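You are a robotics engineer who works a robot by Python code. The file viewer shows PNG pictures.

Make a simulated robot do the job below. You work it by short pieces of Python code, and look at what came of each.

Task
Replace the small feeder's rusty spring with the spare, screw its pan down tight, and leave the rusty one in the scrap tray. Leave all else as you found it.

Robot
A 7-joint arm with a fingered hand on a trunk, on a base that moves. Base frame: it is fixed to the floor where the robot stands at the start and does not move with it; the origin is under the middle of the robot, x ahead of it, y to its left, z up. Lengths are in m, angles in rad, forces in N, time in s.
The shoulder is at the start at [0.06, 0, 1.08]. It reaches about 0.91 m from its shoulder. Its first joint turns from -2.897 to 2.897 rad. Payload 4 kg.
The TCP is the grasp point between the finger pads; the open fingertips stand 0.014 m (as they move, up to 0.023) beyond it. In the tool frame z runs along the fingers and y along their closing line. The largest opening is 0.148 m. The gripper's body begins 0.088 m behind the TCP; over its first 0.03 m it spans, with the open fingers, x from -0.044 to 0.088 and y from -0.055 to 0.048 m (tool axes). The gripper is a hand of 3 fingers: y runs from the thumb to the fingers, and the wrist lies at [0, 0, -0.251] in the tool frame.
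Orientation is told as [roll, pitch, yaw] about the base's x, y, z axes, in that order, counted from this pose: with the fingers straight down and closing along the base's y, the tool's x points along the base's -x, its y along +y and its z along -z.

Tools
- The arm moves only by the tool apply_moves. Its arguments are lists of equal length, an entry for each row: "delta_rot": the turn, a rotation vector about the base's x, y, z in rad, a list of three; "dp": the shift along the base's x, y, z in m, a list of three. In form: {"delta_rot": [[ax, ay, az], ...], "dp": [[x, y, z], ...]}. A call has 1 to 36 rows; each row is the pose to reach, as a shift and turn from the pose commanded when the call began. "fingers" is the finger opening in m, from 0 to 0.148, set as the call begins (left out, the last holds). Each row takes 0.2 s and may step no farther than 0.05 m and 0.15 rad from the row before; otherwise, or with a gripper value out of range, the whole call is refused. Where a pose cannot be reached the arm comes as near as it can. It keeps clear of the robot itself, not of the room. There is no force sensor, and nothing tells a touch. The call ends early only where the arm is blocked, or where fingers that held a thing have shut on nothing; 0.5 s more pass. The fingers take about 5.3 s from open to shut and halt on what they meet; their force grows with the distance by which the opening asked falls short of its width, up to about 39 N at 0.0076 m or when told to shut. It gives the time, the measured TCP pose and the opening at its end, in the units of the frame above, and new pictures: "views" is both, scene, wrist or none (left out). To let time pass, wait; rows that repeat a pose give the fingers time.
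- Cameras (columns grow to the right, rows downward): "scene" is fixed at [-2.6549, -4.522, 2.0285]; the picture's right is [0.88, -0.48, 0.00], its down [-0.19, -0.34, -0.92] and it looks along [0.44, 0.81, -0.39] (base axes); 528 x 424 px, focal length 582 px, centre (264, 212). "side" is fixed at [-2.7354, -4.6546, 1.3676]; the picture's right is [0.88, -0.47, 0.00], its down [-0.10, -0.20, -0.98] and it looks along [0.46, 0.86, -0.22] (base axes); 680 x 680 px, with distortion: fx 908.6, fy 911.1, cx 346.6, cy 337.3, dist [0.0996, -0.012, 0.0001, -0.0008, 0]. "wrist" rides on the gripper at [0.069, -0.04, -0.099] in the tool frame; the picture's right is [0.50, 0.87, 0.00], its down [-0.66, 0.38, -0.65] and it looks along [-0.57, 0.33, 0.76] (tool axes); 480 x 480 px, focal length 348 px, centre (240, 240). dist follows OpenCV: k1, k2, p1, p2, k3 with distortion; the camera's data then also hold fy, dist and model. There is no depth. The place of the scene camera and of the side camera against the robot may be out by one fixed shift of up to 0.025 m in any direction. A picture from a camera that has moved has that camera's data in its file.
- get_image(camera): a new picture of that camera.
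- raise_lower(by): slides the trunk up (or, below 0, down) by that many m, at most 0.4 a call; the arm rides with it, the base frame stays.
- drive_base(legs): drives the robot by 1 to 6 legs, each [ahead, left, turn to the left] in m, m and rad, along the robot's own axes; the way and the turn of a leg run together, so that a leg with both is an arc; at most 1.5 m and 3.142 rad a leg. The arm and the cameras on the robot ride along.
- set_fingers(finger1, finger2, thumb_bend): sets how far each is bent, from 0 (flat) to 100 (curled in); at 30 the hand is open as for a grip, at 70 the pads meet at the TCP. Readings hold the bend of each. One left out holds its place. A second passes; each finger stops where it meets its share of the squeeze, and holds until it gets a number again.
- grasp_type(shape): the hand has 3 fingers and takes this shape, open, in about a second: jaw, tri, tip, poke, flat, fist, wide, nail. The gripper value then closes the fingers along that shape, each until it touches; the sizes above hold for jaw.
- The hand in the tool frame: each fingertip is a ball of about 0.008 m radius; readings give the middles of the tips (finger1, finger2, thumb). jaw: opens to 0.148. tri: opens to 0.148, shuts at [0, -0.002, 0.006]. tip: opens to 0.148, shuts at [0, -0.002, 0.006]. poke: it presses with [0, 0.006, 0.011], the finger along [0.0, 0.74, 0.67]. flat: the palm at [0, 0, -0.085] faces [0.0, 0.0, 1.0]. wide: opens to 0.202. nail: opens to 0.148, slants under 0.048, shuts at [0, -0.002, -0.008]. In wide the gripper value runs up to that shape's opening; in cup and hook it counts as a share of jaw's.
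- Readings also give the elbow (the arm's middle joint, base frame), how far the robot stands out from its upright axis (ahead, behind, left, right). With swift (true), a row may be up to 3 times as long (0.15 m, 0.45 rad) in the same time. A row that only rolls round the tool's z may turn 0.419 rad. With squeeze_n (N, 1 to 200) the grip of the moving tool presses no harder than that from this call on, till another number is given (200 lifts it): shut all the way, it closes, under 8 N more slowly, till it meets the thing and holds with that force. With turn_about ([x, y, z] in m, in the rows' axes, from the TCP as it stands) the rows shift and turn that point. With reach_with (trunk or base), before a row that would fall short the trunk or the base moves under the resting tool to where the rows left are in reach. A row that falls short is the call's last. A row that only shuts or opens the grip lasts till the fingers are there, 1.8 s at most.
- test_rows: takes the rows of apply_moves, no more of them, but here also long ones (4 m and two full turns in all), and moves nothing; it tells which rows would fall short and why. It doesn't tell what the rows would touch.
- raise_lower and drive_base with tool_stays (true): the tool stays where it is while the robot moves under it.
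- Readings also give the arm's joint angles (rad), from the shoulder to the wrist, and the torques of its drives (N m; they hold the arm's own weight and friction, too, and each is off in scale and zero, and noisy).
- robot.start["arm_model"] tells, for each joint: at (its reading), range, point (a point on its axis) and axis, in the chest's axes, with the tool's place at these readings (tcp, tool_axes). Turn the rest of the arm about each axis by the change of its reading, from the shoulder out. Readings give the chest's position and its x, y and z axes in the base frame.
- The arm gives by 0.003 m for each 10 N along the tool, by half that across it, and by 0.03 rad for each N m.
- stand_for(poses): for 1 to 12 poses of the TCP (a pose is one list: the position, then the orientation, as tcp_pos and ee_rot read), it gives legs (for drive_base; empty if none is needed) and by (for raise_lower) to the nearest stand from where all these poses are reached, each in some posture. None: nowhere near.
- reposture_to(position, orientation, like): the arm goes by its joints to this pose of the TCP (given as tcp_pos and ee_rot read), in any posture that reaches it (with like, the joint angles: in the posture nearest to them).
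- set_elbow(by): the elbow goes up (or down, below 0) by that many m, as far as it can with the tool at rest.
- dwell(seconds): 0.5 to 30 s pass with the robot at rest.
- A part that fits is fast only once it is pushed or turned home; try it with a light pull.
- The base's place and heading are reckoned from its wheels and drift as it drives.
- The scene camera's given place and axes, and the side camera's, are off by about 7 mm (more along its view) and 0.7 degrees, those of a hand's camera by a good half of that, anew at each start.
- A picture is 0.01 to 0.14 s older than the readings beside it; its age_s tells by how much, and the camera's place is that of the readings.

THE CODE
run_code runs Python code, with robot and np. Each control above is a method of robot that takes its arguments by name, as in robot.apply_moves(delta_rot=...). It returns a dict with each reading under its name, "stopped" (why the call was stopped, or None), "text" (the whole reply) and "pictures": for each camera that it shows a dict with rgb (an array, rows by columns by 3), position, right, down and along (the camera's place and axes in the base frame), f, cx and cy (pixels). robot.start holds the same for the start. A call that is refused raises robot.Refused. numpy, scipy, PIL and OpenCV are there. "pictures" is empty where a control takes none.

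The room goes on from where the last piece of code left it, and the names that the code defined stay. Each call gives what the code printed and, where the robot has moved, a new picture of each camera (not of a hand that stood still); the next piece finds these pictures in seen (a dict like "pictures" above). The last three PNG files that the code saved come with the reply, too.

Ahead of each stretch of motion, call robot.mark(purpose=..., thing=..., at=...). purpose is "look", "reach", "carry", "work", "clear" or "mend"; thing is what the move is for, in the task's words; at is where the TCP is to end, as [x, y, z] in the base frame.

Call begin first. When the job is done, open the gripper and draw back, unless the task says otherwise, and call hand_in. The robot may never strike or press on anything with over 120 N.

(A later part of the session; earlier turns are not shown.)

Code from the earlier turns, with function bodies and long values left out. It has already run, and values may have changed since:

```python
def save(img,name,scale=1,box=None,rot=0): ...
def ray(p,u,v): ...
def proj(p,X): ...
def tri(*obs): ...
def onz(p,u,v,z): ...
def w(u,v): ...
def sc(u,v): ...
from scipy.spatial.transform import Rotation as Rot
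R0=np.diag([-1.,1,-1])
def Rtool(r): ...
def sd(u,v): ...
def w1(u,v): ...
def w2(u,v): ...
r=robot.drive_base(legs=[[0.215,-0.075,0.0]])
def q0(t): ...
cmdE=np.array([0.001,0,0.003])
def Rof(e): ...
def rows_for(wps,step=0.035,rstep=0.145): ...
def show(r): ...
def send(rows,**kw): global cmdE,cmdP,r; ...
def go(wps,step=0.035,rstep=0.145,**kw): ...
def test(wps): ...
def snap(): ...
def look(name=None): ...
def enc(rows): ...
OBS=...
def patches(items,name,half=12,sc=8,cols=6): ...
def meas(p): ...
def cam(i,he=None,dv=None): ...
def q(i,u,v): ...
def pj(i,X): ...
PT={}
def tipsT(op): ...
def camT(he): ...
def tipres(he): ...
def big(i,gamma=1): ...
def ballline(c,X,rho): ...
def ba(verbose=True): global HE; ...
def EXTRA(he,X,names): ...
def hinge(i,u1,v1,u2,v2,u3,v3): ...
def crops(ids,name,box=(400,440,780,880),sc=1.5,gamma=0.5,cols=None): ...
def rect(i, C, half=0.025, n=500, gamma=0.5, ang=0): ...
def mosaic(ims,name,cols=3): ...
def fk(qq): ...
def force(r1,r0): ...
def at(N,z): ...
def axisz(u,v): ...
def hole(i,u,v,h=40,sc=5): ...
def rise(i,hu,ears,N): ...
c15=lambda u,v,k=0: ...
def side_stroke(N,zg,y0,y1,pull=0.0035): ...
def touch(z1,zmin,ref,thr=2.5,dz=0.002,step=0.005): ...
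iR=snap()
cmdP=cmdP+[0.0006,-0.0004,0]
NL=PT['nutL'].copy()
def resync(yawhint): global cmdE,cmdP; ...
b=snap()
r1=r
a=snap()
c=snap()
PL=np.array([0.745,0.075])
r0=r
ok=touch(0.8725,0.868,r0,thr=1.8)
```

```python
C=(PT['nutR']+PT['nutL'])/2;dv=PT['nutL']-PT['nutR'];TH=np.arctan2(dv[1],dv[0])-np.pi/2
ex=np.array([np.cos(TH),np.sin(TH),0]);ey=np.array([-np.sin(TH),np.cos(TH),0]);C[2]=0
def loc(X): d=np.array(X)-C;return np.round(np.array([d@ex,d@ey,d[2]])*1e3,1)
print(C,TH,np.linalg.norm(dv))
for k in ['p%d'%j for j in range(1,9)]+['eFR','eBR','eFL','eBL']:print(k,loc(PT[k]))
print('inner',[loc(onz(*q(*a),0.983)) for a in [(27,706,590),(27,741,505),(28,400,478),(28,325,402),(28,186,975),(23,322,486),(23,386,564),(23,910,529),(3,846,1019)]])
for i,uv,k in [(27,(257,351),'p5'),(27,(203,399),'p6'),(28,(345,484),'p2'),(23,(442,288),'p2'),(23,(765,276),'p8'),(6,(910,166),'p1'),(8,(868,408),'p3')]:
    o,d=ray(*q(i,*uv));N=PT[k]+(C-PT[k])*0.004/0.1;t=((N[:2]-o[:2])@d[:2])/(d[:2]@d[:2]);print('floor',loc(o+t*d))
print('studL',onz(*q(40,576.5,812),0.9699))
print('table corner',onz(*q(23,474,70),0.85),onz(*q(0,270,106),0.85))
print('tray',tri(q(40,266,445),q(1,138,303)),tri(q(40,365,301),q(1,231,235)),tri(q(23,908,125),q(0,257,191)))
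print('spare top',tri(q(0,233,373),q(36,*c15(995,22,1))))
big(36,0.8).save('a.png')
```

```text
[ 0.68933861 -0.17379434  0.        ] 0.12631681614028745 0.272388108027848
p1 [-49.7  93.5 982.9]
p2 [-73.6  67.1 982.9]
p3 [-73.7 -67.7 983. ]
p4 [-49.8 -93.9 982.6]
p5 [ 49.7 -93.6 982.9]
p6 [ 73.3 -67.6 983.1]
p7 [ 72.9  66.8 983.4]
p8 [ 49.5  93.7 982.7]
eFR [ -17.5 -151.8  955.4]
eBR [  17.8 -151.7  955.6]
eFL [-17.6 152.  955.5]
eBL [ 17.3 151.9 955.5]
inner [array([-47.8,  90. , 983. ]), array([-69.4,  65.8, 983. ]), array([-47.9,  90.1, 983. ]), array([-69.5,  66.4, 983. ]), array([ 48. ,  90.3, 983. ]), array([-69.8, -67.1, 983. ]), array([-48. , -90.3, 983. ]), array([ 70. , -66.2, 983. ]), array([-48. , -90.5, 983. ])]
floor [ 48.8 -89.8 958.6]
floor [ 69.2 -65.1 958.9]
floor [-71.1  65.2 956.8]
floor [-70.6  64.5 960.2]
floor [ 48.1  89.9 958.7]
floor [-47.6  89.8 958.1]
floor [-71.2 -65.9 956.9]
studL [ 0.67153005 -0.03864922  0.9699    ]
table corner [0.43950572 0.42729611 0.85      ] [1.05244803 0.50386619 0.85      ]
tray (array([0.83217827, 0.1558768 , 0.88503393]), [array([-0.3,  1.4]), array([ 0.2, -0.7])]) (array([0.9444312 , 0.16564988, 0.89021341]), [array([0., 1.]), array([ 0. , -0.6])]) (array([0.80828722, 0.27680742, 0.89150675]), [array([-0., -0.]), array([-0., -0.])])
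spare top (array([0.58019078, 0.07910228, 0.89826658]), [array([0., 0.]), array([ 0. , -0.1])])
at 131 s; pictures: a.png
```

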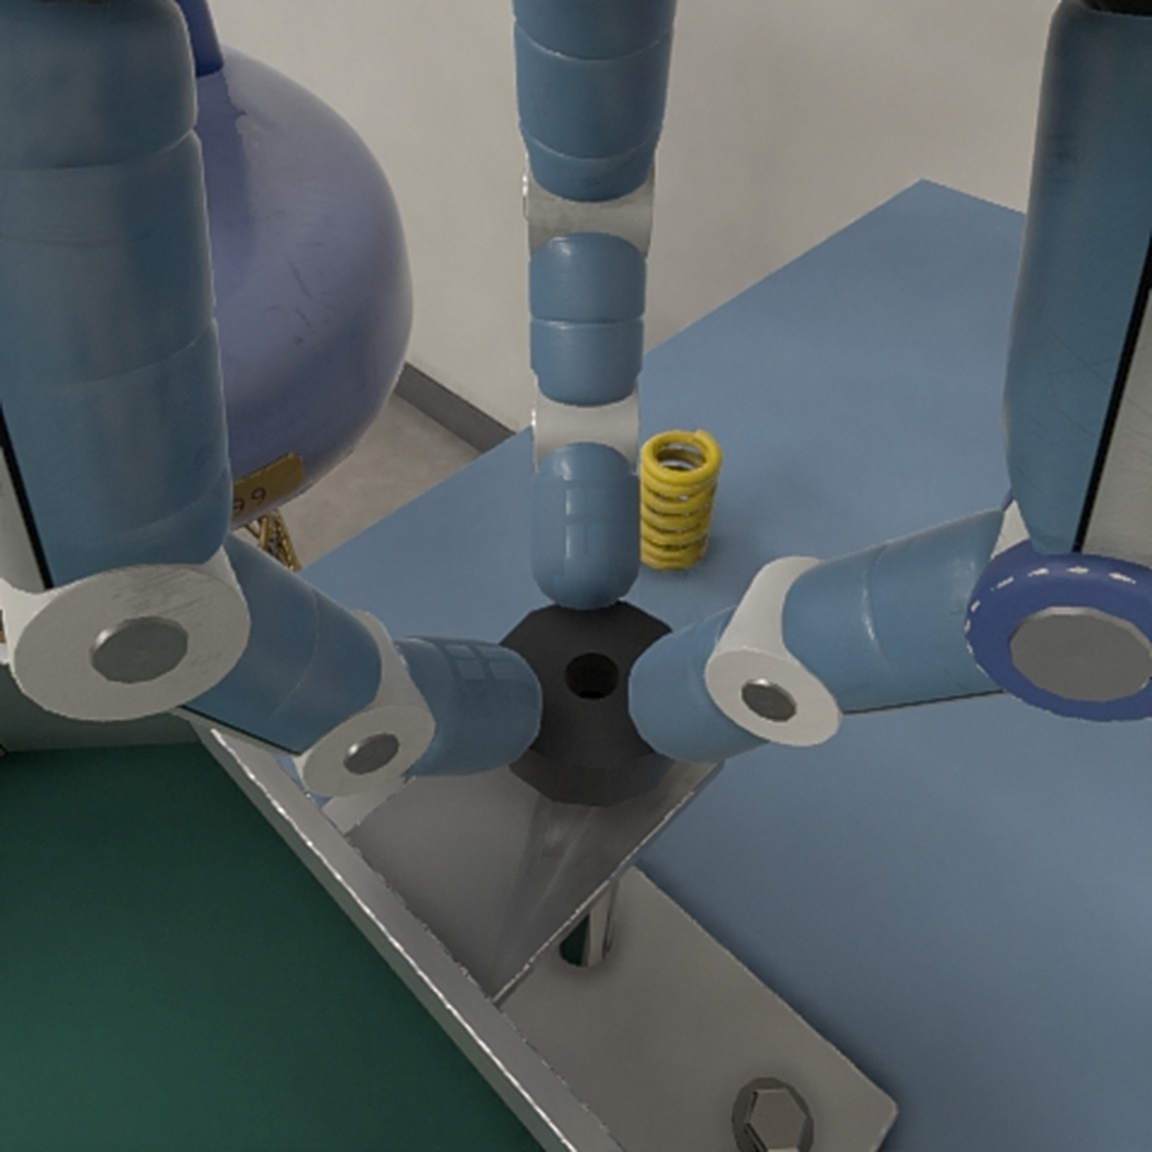

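```python
robot.mark(purpose='clear',thing="small feeder's left pan nut",at=[*PL,0.90])
go([(at(cmdP,0.870),None),(None,None),(None,None),(at(PL,0.90),None,0.015)],fingers=0.042);iL=snap()
G=C+ex*0.0174;YP=TH-np.pi/2
robot.mark(purpose='reach',thing="small feeder's pan",at=at(G,0.979))
go([([0.738,0.072,0.98],-0.72),([0.725,0.03,1.04],-0.9),(at(G,1.03),YP)],step=0.04,fingers=0.125,squeeze_n=200);a=look('a.png')
crops([iL],'b.png');print(r['fingertips'])
```

```text
t 132.4 stop None tcp [0.7442, 0.0749, 0.9008] err [-0.8 -0.1  0.8] rerr [-0.002 -0.006 -0.001] yaw -0.600 open 0.0428 [59.0, 59.0, 58.0]
   q [0.188, 0.714, 0.7, 1.688, -0.553, 0.944, -0.239] tau [-0.41, -13.44, 3.03, -4.34, 0.06, 0.09, -0.02] trunk [-0.515, 0.075]
t 135.1 stop None tcp [0.7064, -0.1734, 1.0299] err [-0.2 -1.8 -0.1] rerr [-0.001  0.004  0.001] yaw -1.444 open 0.1247 [36.0, 36.0, 37.0]
   q [0.688, 0.333, 0.567, 1.737, -0.195, 1.131, -0.182] tau [-0.24, -10.94, 1.04, -4.97, 0.0, -0.05, 0.05] trunk [-0.515, 0.075]
view 43
[[0.0618, 0.0348, 0.0067], [-0.0611, 0.0349, 0.006], [-0.0004, -0.0701, 0.0063]]
at 135 s; pictures: scene, wrist, side, a.png, b.png
```

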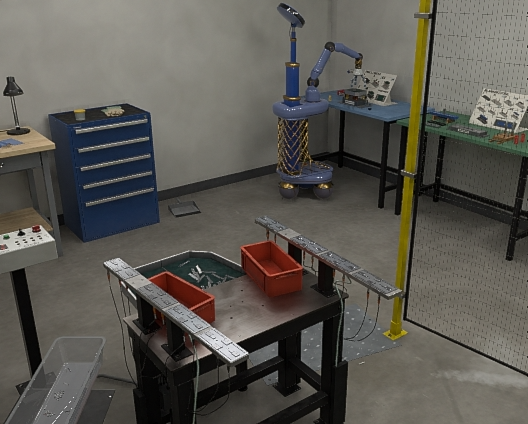

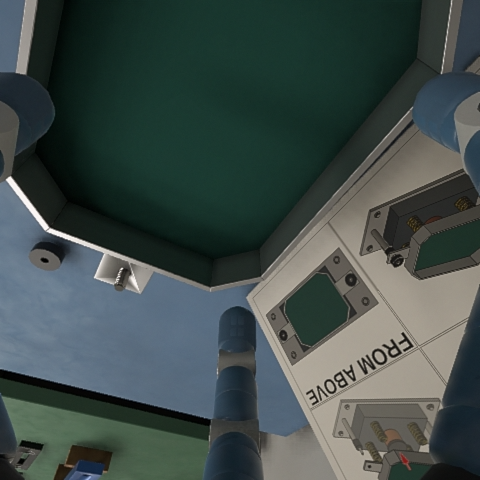

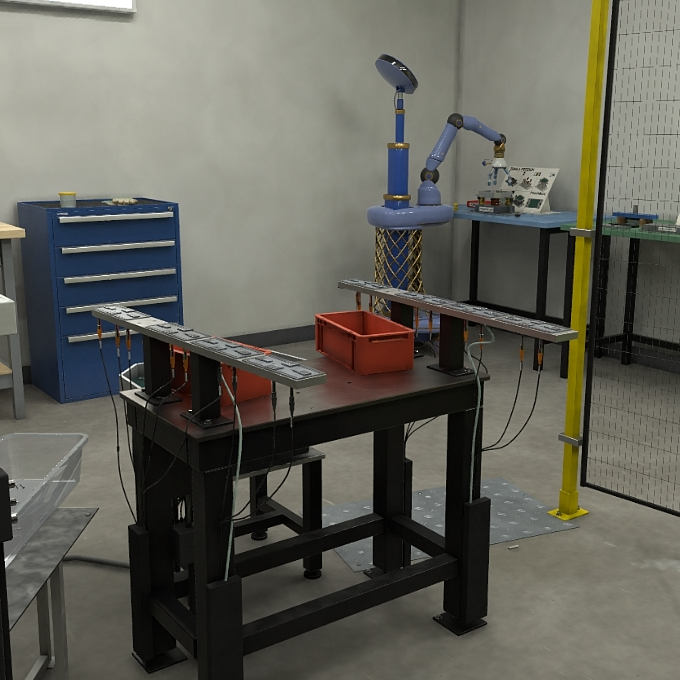

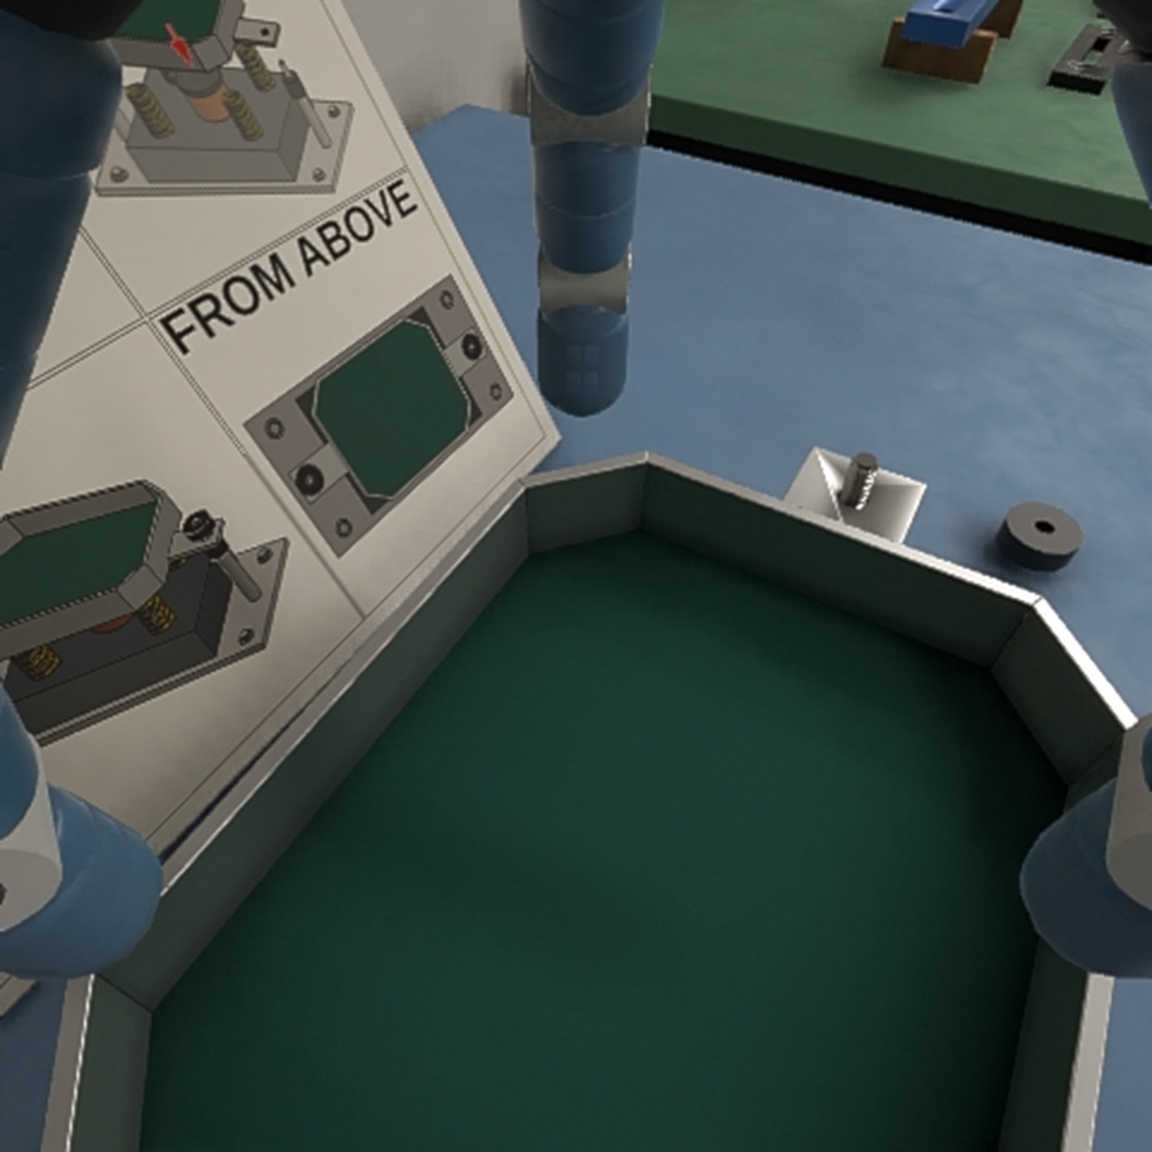

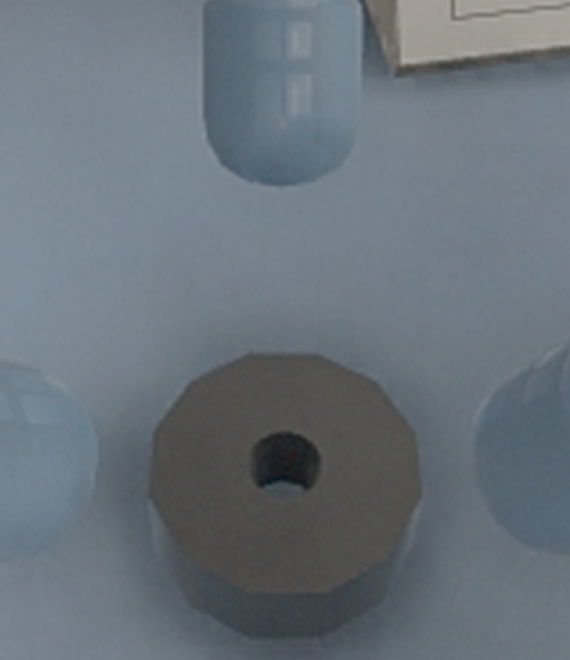

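```python
OBS[43]={'p4':(1042,594),'p5':(647,452),'p6':(521,479),'eBR':(815,447),'eFR':(927,485),'studR':(865,460),'card':(562,437),'nutRT':(1045,527)}
for k,uv in OBS[43].items():
    if k in PT: print(k,np.round(pj(43,PT[k])-uv,1))
OBS[iR]={'nutRT':c15(261,462)}
ba(False);print(PT['nutRT'],np.round((cam(43)['tp']-cmdP)*1e3,1),np.round((Rot.from_matrix(cam(43)['tR']@R0)*Rof(cmdE).inv()).as_rotvec(),4))
NUTR_T=PT['nutRT'].copy();NUTL_T=onz(*q(iL,*c15(285,465)),0.868);print(NUTL_T)
cmdP=cmdP+0.6*(cam(43)['tp']-cmdP)
go([(at(G,0.979),None,0.013)]);r0=r;a=snap()
go([(None,None)],fingers=0.148);b=look('a.png');print(r['fingertips'],force(r,r0))
```

```text
p4 [-3.3  5. ]
p5 [-1.3  0.3]
p6 [-3.8 -0.4]
eBR [-3.9  1.6]
eFR [-4.2  2.4]
studR [-1.4  1.4]
card [-2.4  2.9]
cost 41.40292318823875 317 HE [-4.   6.4  3.1  4.7 -9.6  6.3 -2.5] sd [0.5 0.4 0.8 1.2 1.3 1.9 2.5]
[ 0.65229179 -0.43855459  0.87113787] [-0.4 -1.1  0.8] [0.0007 0.0038 0.001 ]
[0.74465409 0.07408253 0.868     ]
t 136.3 stop None tcp [0.7081, -0.1727, 0.9786] err [ 1.5 -1.1 -0.4] rerr [0.    0.006 0.002] yaw -1.444 open 0.1247 [36.0, 36.0, 37.0]
   q [0.684, 0.408, 0.574, 1.817, -0.262, 0.997, -0.126] tau [0.47, -11.41, 1.66, -4.56, 0.13, -0.06, -0.02] trunk [-0.515, 0.075]
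t 137.4 stop None tcp [0.7063, -0.1719, 0.9792] err [-0.3 -0.3  0.2] rerr [0.    0.006 0.002] yaw -1.444 open 0.147 [32.0, 32.0, 31.0]
   q [0.684, 0.408, 0.574, 1.815, -0.262, 0.998, -0.126] tau [0.3, -10.39, 1.54, -5.19, 0.1, -0.26, -0.01] trunk [-0.515, 0.075]
view 45
[[0.0683, 0.0385, 0.0082], [-0.0674, 0.0389, 0.0073], [-0.0004, -0.0808, 0.0064]] [-1.02  0.19  1.37  0.01]
at 137 s; pictures: scene, wrist, side, a.png
```

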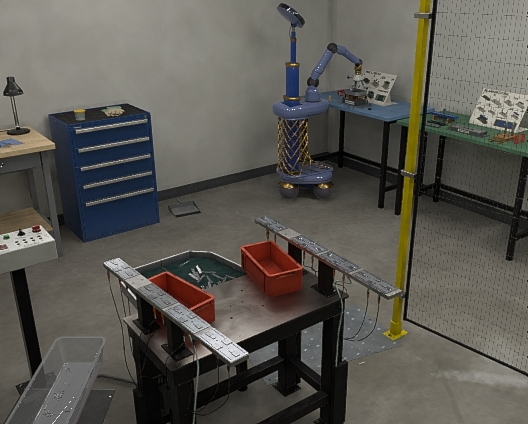

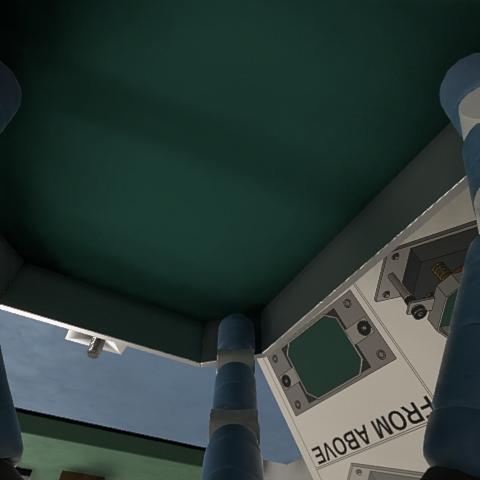

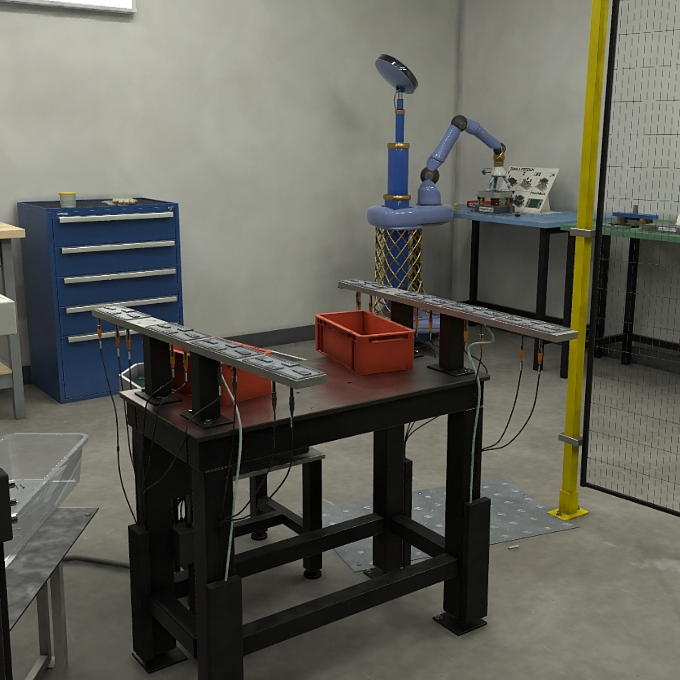

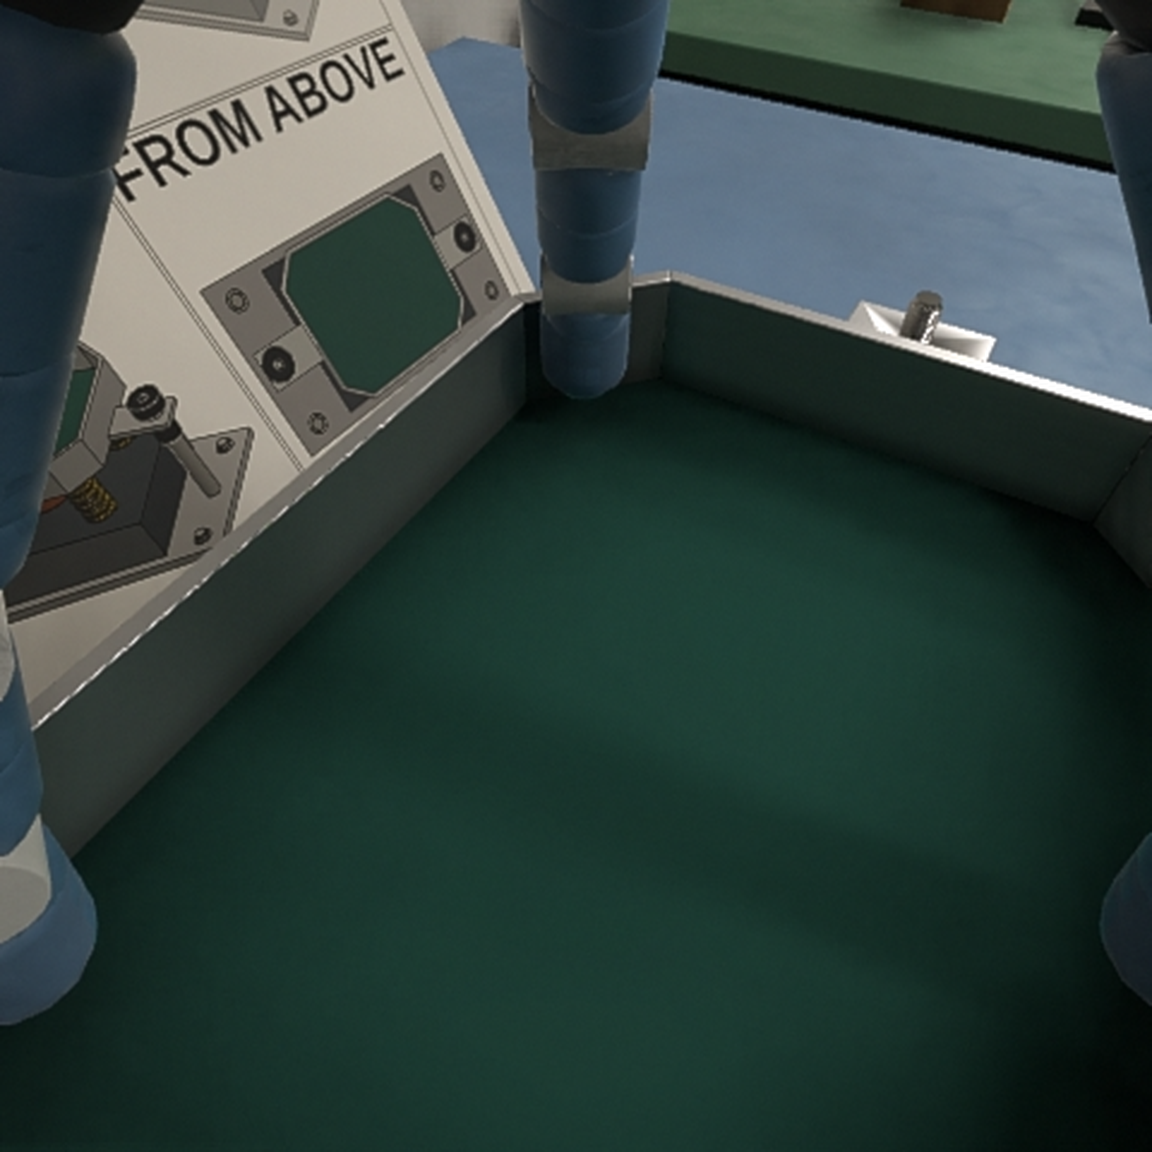

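```python
robot.mark(purpose='carry',thing="small feeder's pan",at=[0.647,0.252,0.878])
iP0=b;poseP0=(cmdP.copy(),cmdE.copy())
go([(at(G,0.987),None,0.003)]);c=look('a.png');print(r['fingertips'],force(r,r0))
```

```text
t 138.5 stop None tcp [0.7057, -0.1717, 0.9851] err [-0.9 -0.1 -1.9] rerr [0.    0.006 0.002] yaw -1.444 open 0.1451 [31.0, 31.0, 31.0]
   q [0.689, 0.394, 0.578, 1.812, -0.251, 1.012, -0.134] tau [0.4, -13.56, 2.03, -7.15, 0.01, -0.39, -0.01] trunk [-0.515, 0.075]
view 46
[[0.0692, 0.0392, 0.0062], [-0.0686, 0.0385, 0.0067], [0.0006, -0.0786, 0.0073]] [-1.45  0.55 -5.91  0.01]
at 138 s; pictures: scene, wrist, side, a.png
```

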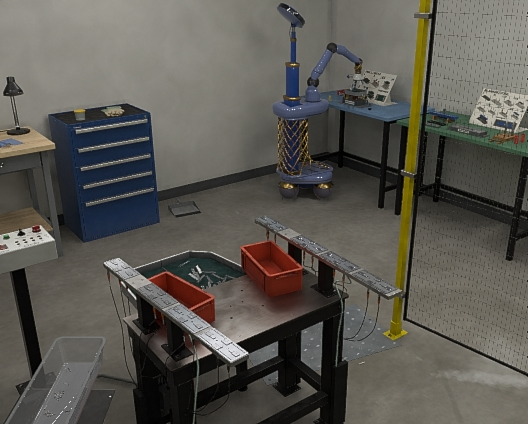

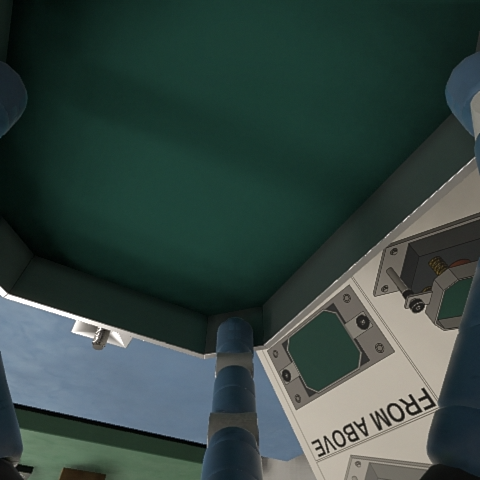

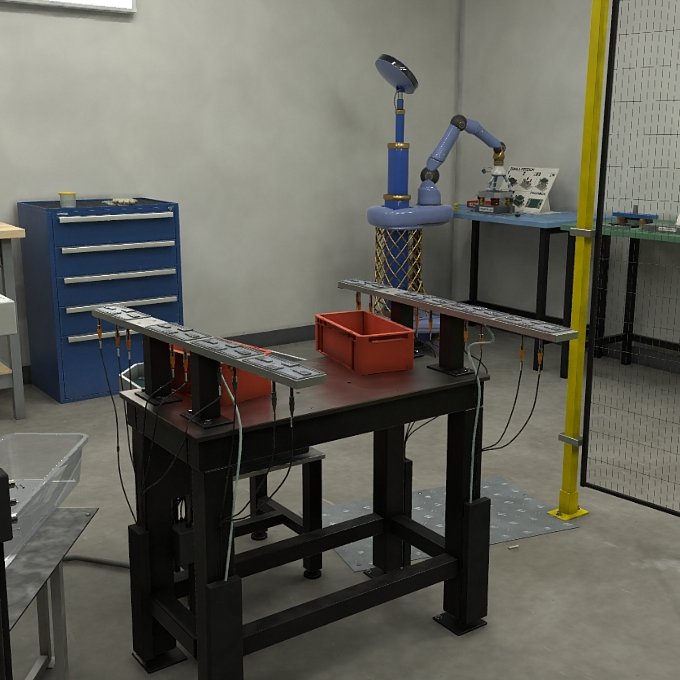

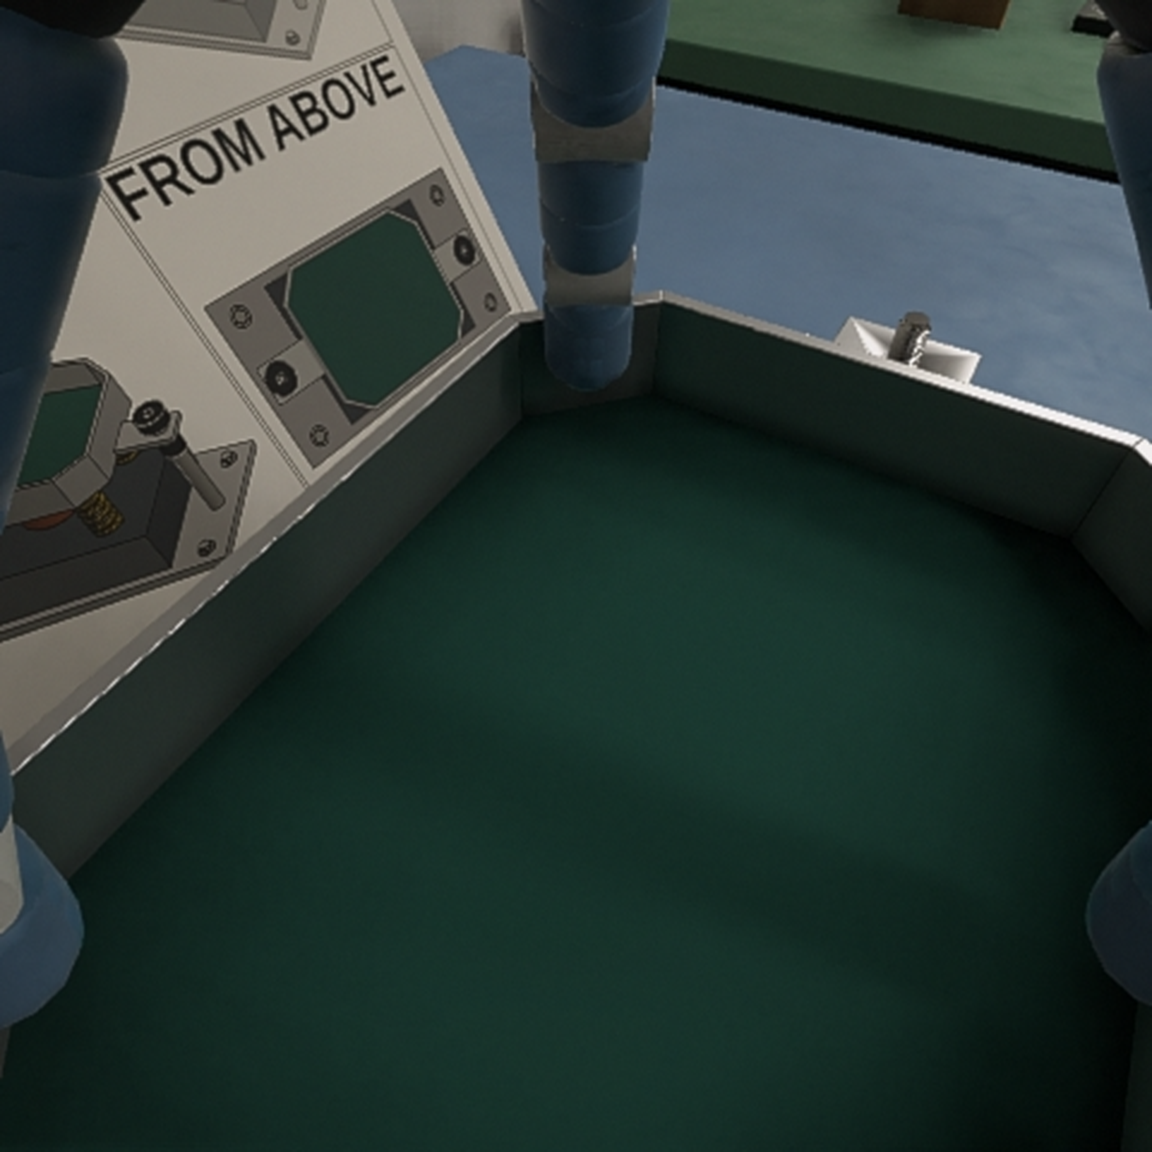

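```python
robot.mark(purpose='mend',thing="small feeder's pan",at=at(G,0.977))
go([(None,None),(at(G,1.008),None,0.012)],fingers=0.136)
r=robot.grasp_type(shape='wide');show(r);print(r['fingertips'])
go([(None,None)],fingers=0.13);print(r['fingertips']);look('a.png')
```

```text
t 140.0 stop None tcp [0.7079, -0.1727, 1.0067] err [ 1.3 -1.1 -1.3] rerr [0.    0.005 0.002] yaw -1.444 open 0.1344 [34.0, 33.0, 34.0]
   q [0.695, 0.367, 0.585, 1.777, -0.229, 1.07, -0.152] tau [-0.5, -10.32, 1.19, -5.17, 0.0, 0.09, 0.06] trunk [-0.515, 0.075]
t 140.9 stop None tcp [0.7079, -0.1727, 1.0064] err [ 1.3 -1.1 -1.6] rerr [0.    0.005 0.002] yaw -1.444 open 0.2012 [5.0, 6.0, 0.0]
   q [0.695, 0.367, 0.585, 1.775, -0.229, 1.07, -0.152] tau [0.07, -10.66, 1.28, -4.98, 0.07, 0.01, 0.02] trunk [-0.515, 0.075]
[[0.0956, 0.0549, -0.0121], [-0.0943, 0.0541, -0.0113], [0.0008, -0.1092, -0.0132]]
t 142.8 stop None tcp [0.7079, -0.1727, 1.0064] err [ 1.3 -1.1 -1.6] rerr [0.    0.005 0.002] yaw -1.444 open 0.1257 [38.0, 38.0, 36.0]
   q [0.695, 0.367, 0.585, 1.775, -0.229, 1.07, -0.152] tau [-0.01, -10.7, 1.31, -5.02, 0.07, 0.02, 0.01] trunk [-0.515, 0.075]
[[0.0597, 0.0338, 0.0072], [-0.0592, 0.0339, 0.0061], [-0.0007, -0.071, 0.0072]]
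view 47
at 143 s; pictures: scene, wrist, side, a.png
```

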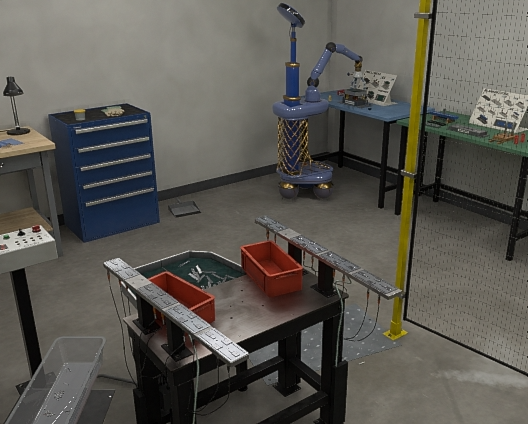

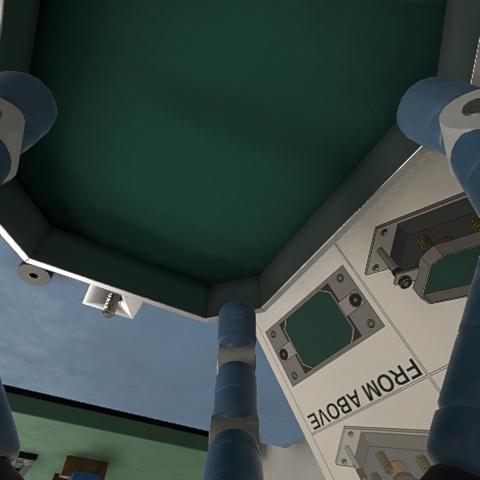

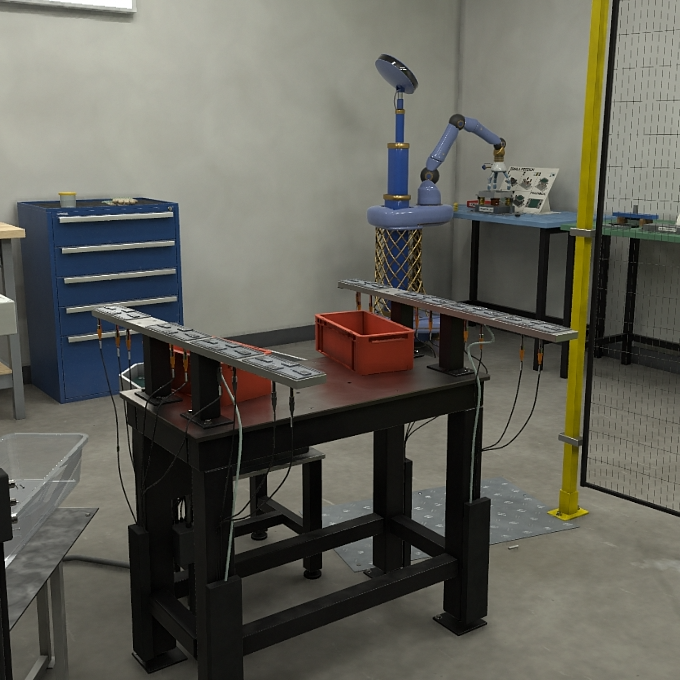

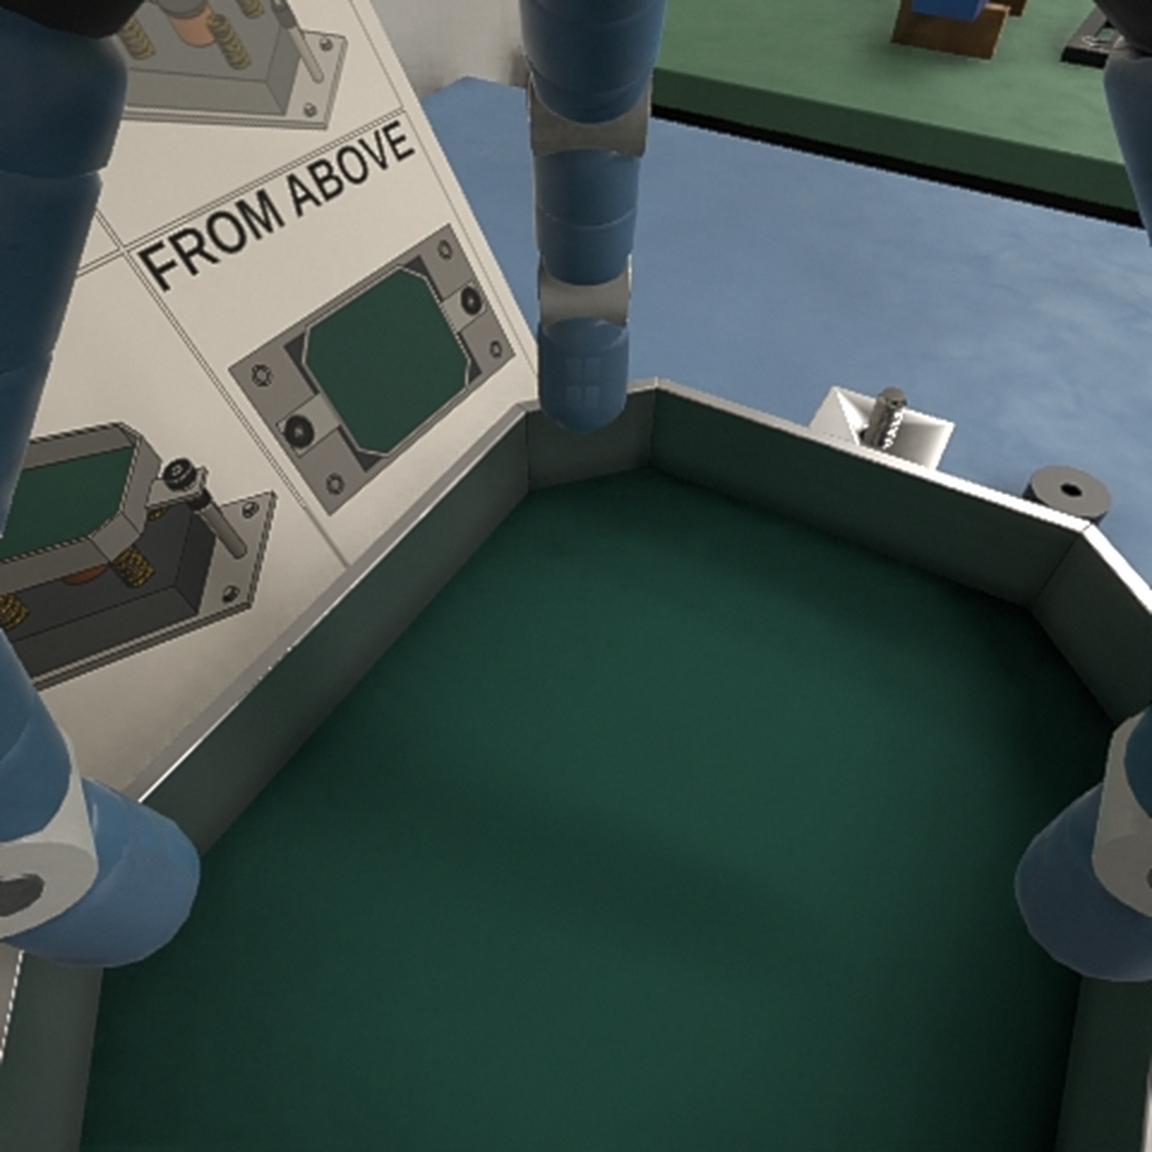

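```python
go([(at(G,0.977),None,0.011)]);r0=r
go([(None,None)],fingers=0.172);b=snap();print(r['fingertips'],force(r,r0))
robot.mark(purpose='carry',thing="small feeder's pan",at=[0.647,0.252,0.878])
go([(at(G,0.985),None,0.003)]);c=snap();print(r['fingertips'],force(r,r0))
crops([b,c],'a.png',box=(450,200,1152,560),sc=1.6,gamma=0.7,cols=1)
```

```text
t 143.8 stop None tcp [0.7078, -0.1711, 0.9775] err [1.2 0.5 0.5] rerr [0.    0.006 0.002] yaw -1.444 open 0.1296 [35.0, 35.0, 35.0]
   q [0.674, 0.407, 0.564, 1.822, -0.258, 0.99, -0.126] tau [0.37, -11.5, 1.31, -4.58, 0.05, -0.07, -0.02] trunk [-0.515, 0.075]
t 149.3 stop None tcp [0.7086, -0.1711, 0.9776] err [2.  0.5 0.6] rerr [-0.001 -0.007  0.003] yaw -1.444 open 0.1556 [31.0, 31.0, 26.0]
   q [0.679, 0.401, 0.565, 1.827, -0.255, 0.979, -0.129] tau [0.63, -9.41, 0.38, -3.56, -0.23, 0.69, 0.05] trunk [-0.515, 0.075]
[[0.0666, 0.0354, 0.0103], [-0.0688, 0.037, 0.0087], [-0.0005, -0.0817, 0.0044]] [2.69 1.17 3.06 0.06]
t 150.6 stop None tcp [0.7084, -0.1718, 0.9831] err [ 1.8 -0.2 -1.9] rerr [-0.002 -0.007 -0.001] yaw -1.444 open 0.1566 [32.0, 32.0, 25.0]
   q [0.681, 0.393, 0.567, 1.819, -0.248, 0.995, -0.133] tau [0.07, -12.85, 1.8, -5.79, 0.03, 0.33, -0.06] trunk [-0.515, 0.075]
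[[0.0638, 0.0397, 0.0106], [-0.0639, 0.0398, 0.0103], [-0.0005, -0.0817, 0.0044]] [ 1.43 -0.25 -4.86 -0.05]
at 151 s; pictures: scene, wrist, side, a.png
```

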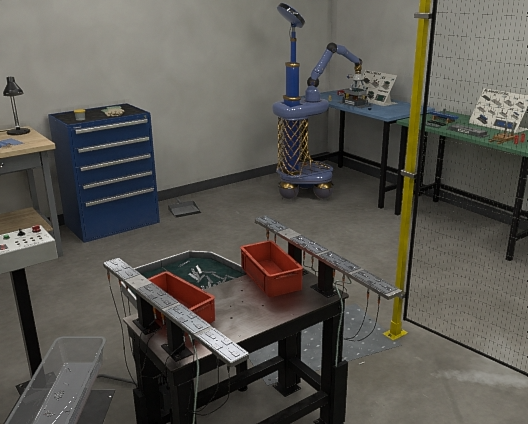

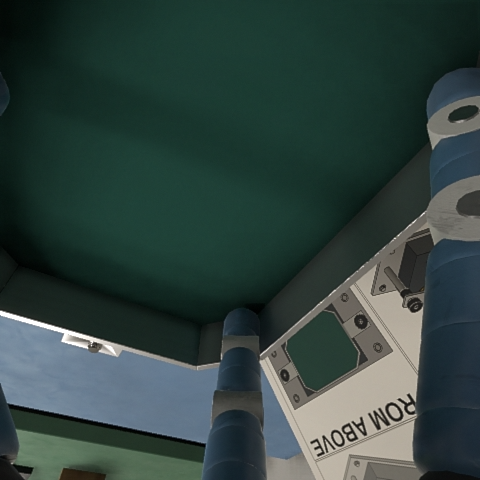

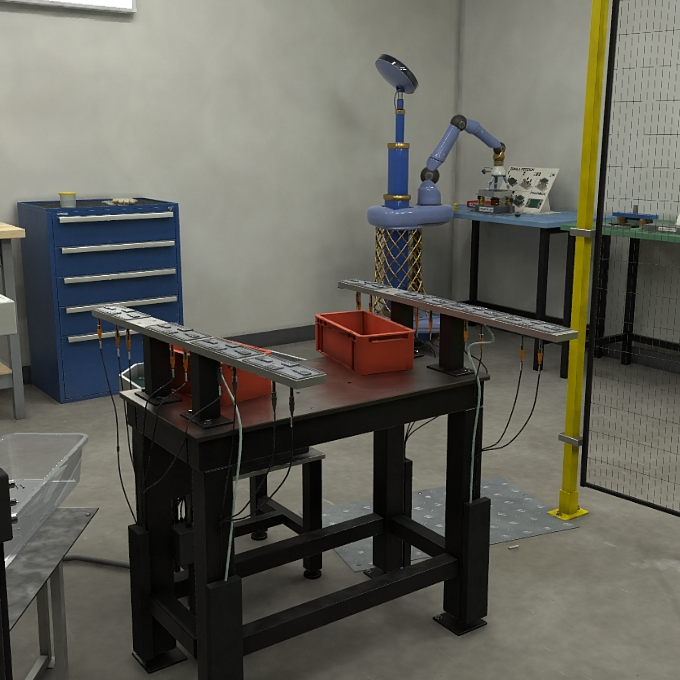

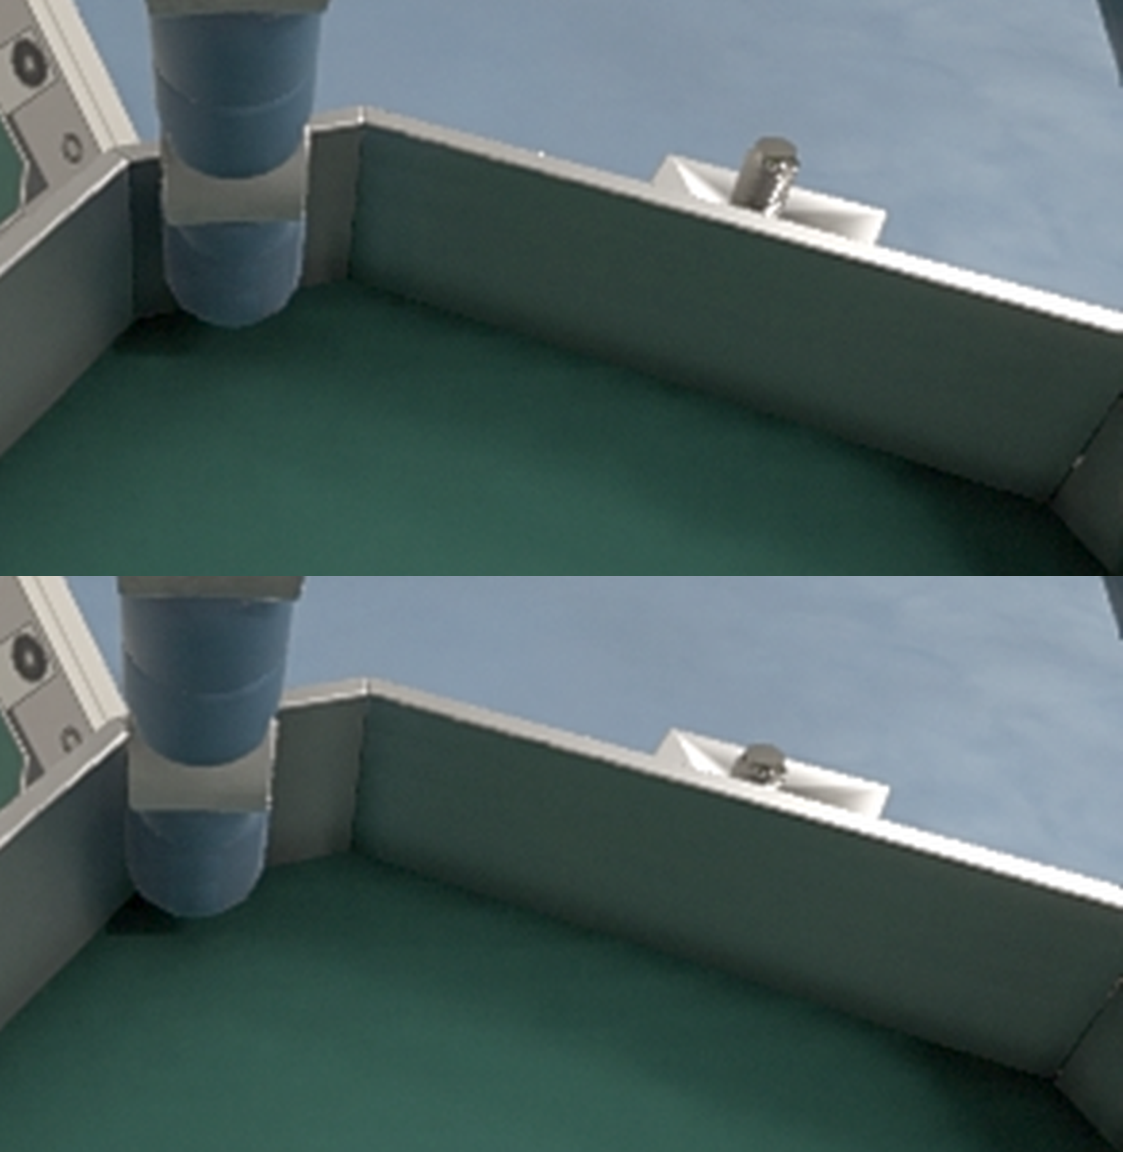

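```python
iP1=c
go([(at(G,0.992),None,0.0035)]);iP2=snap();poseP2=(cmdP.copy(),cmdE.copy());F=force(r,r0);print(r['fingertips'],F)
assert F[2]>-10
go([(at(G,1.03),None,0.008)]);iP3=snap();print(r['fingertips'],force(r,r0))
crops([iP2,iP3],'a.png',box=(450,200,1152,560),sc=1.6,gamma=0.7,cols=1)
def side(name='s.png',box=(440,150,560,230),sc=9):
    save(robot.get_image(camera='side')['pictures']['side']['rgb'],name,sc,box)
side()
```

```text
t 153.8 stop None tcp [0.7103, -0.1715, 0.9898] err [ 3.7  0.1 -2.2] rerr [ 0.    -0.012 -0.004] yaw -1.444 open 0.1448 [33.0, 33.0, 32.0]
   q [0.682, 0.384, 0.569, 1.808, -0.239, 1.005, -0.136] tau [0.69, -12.77, 1.38, -4.02, 0.09, 2.01, -0.12] trunk [-0.515, 0.075]
[[0.064, 0.0379, 0.0113], [-0.0638, 0.0384, 0.0113], [0.0004, -0.0835, 0.0021]] [ 8.1  -0.65 -6.53 -0.1 ]
t 155.6 stop None tcp [0.7084, -0.1719, 1.0286] err [ 1.8 -0.3 -1.4] rerr [ 0.001 -0.004  0.   ] yaw -1.444 open 0.1386 [33.0, 33.0, 34.0]
   q [0.695, 0.333, 0.579, 1.747, -0.201, 1.114, -0.173] tau [-0.33, -12.21, 1.49, -6.94, 0.03, 0.29, 0.03] trunk [-0.515, 0.075]
[[0.0641, 0.0347, 0.011], [-0.0642, 0.0345, 0.011], [0.0, -0.0868, 0.0017]] [ 0.99 -0.11 -5.06  0.04]
at 156 s; pictures: scene, wrist, side, a.png, s.png
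```

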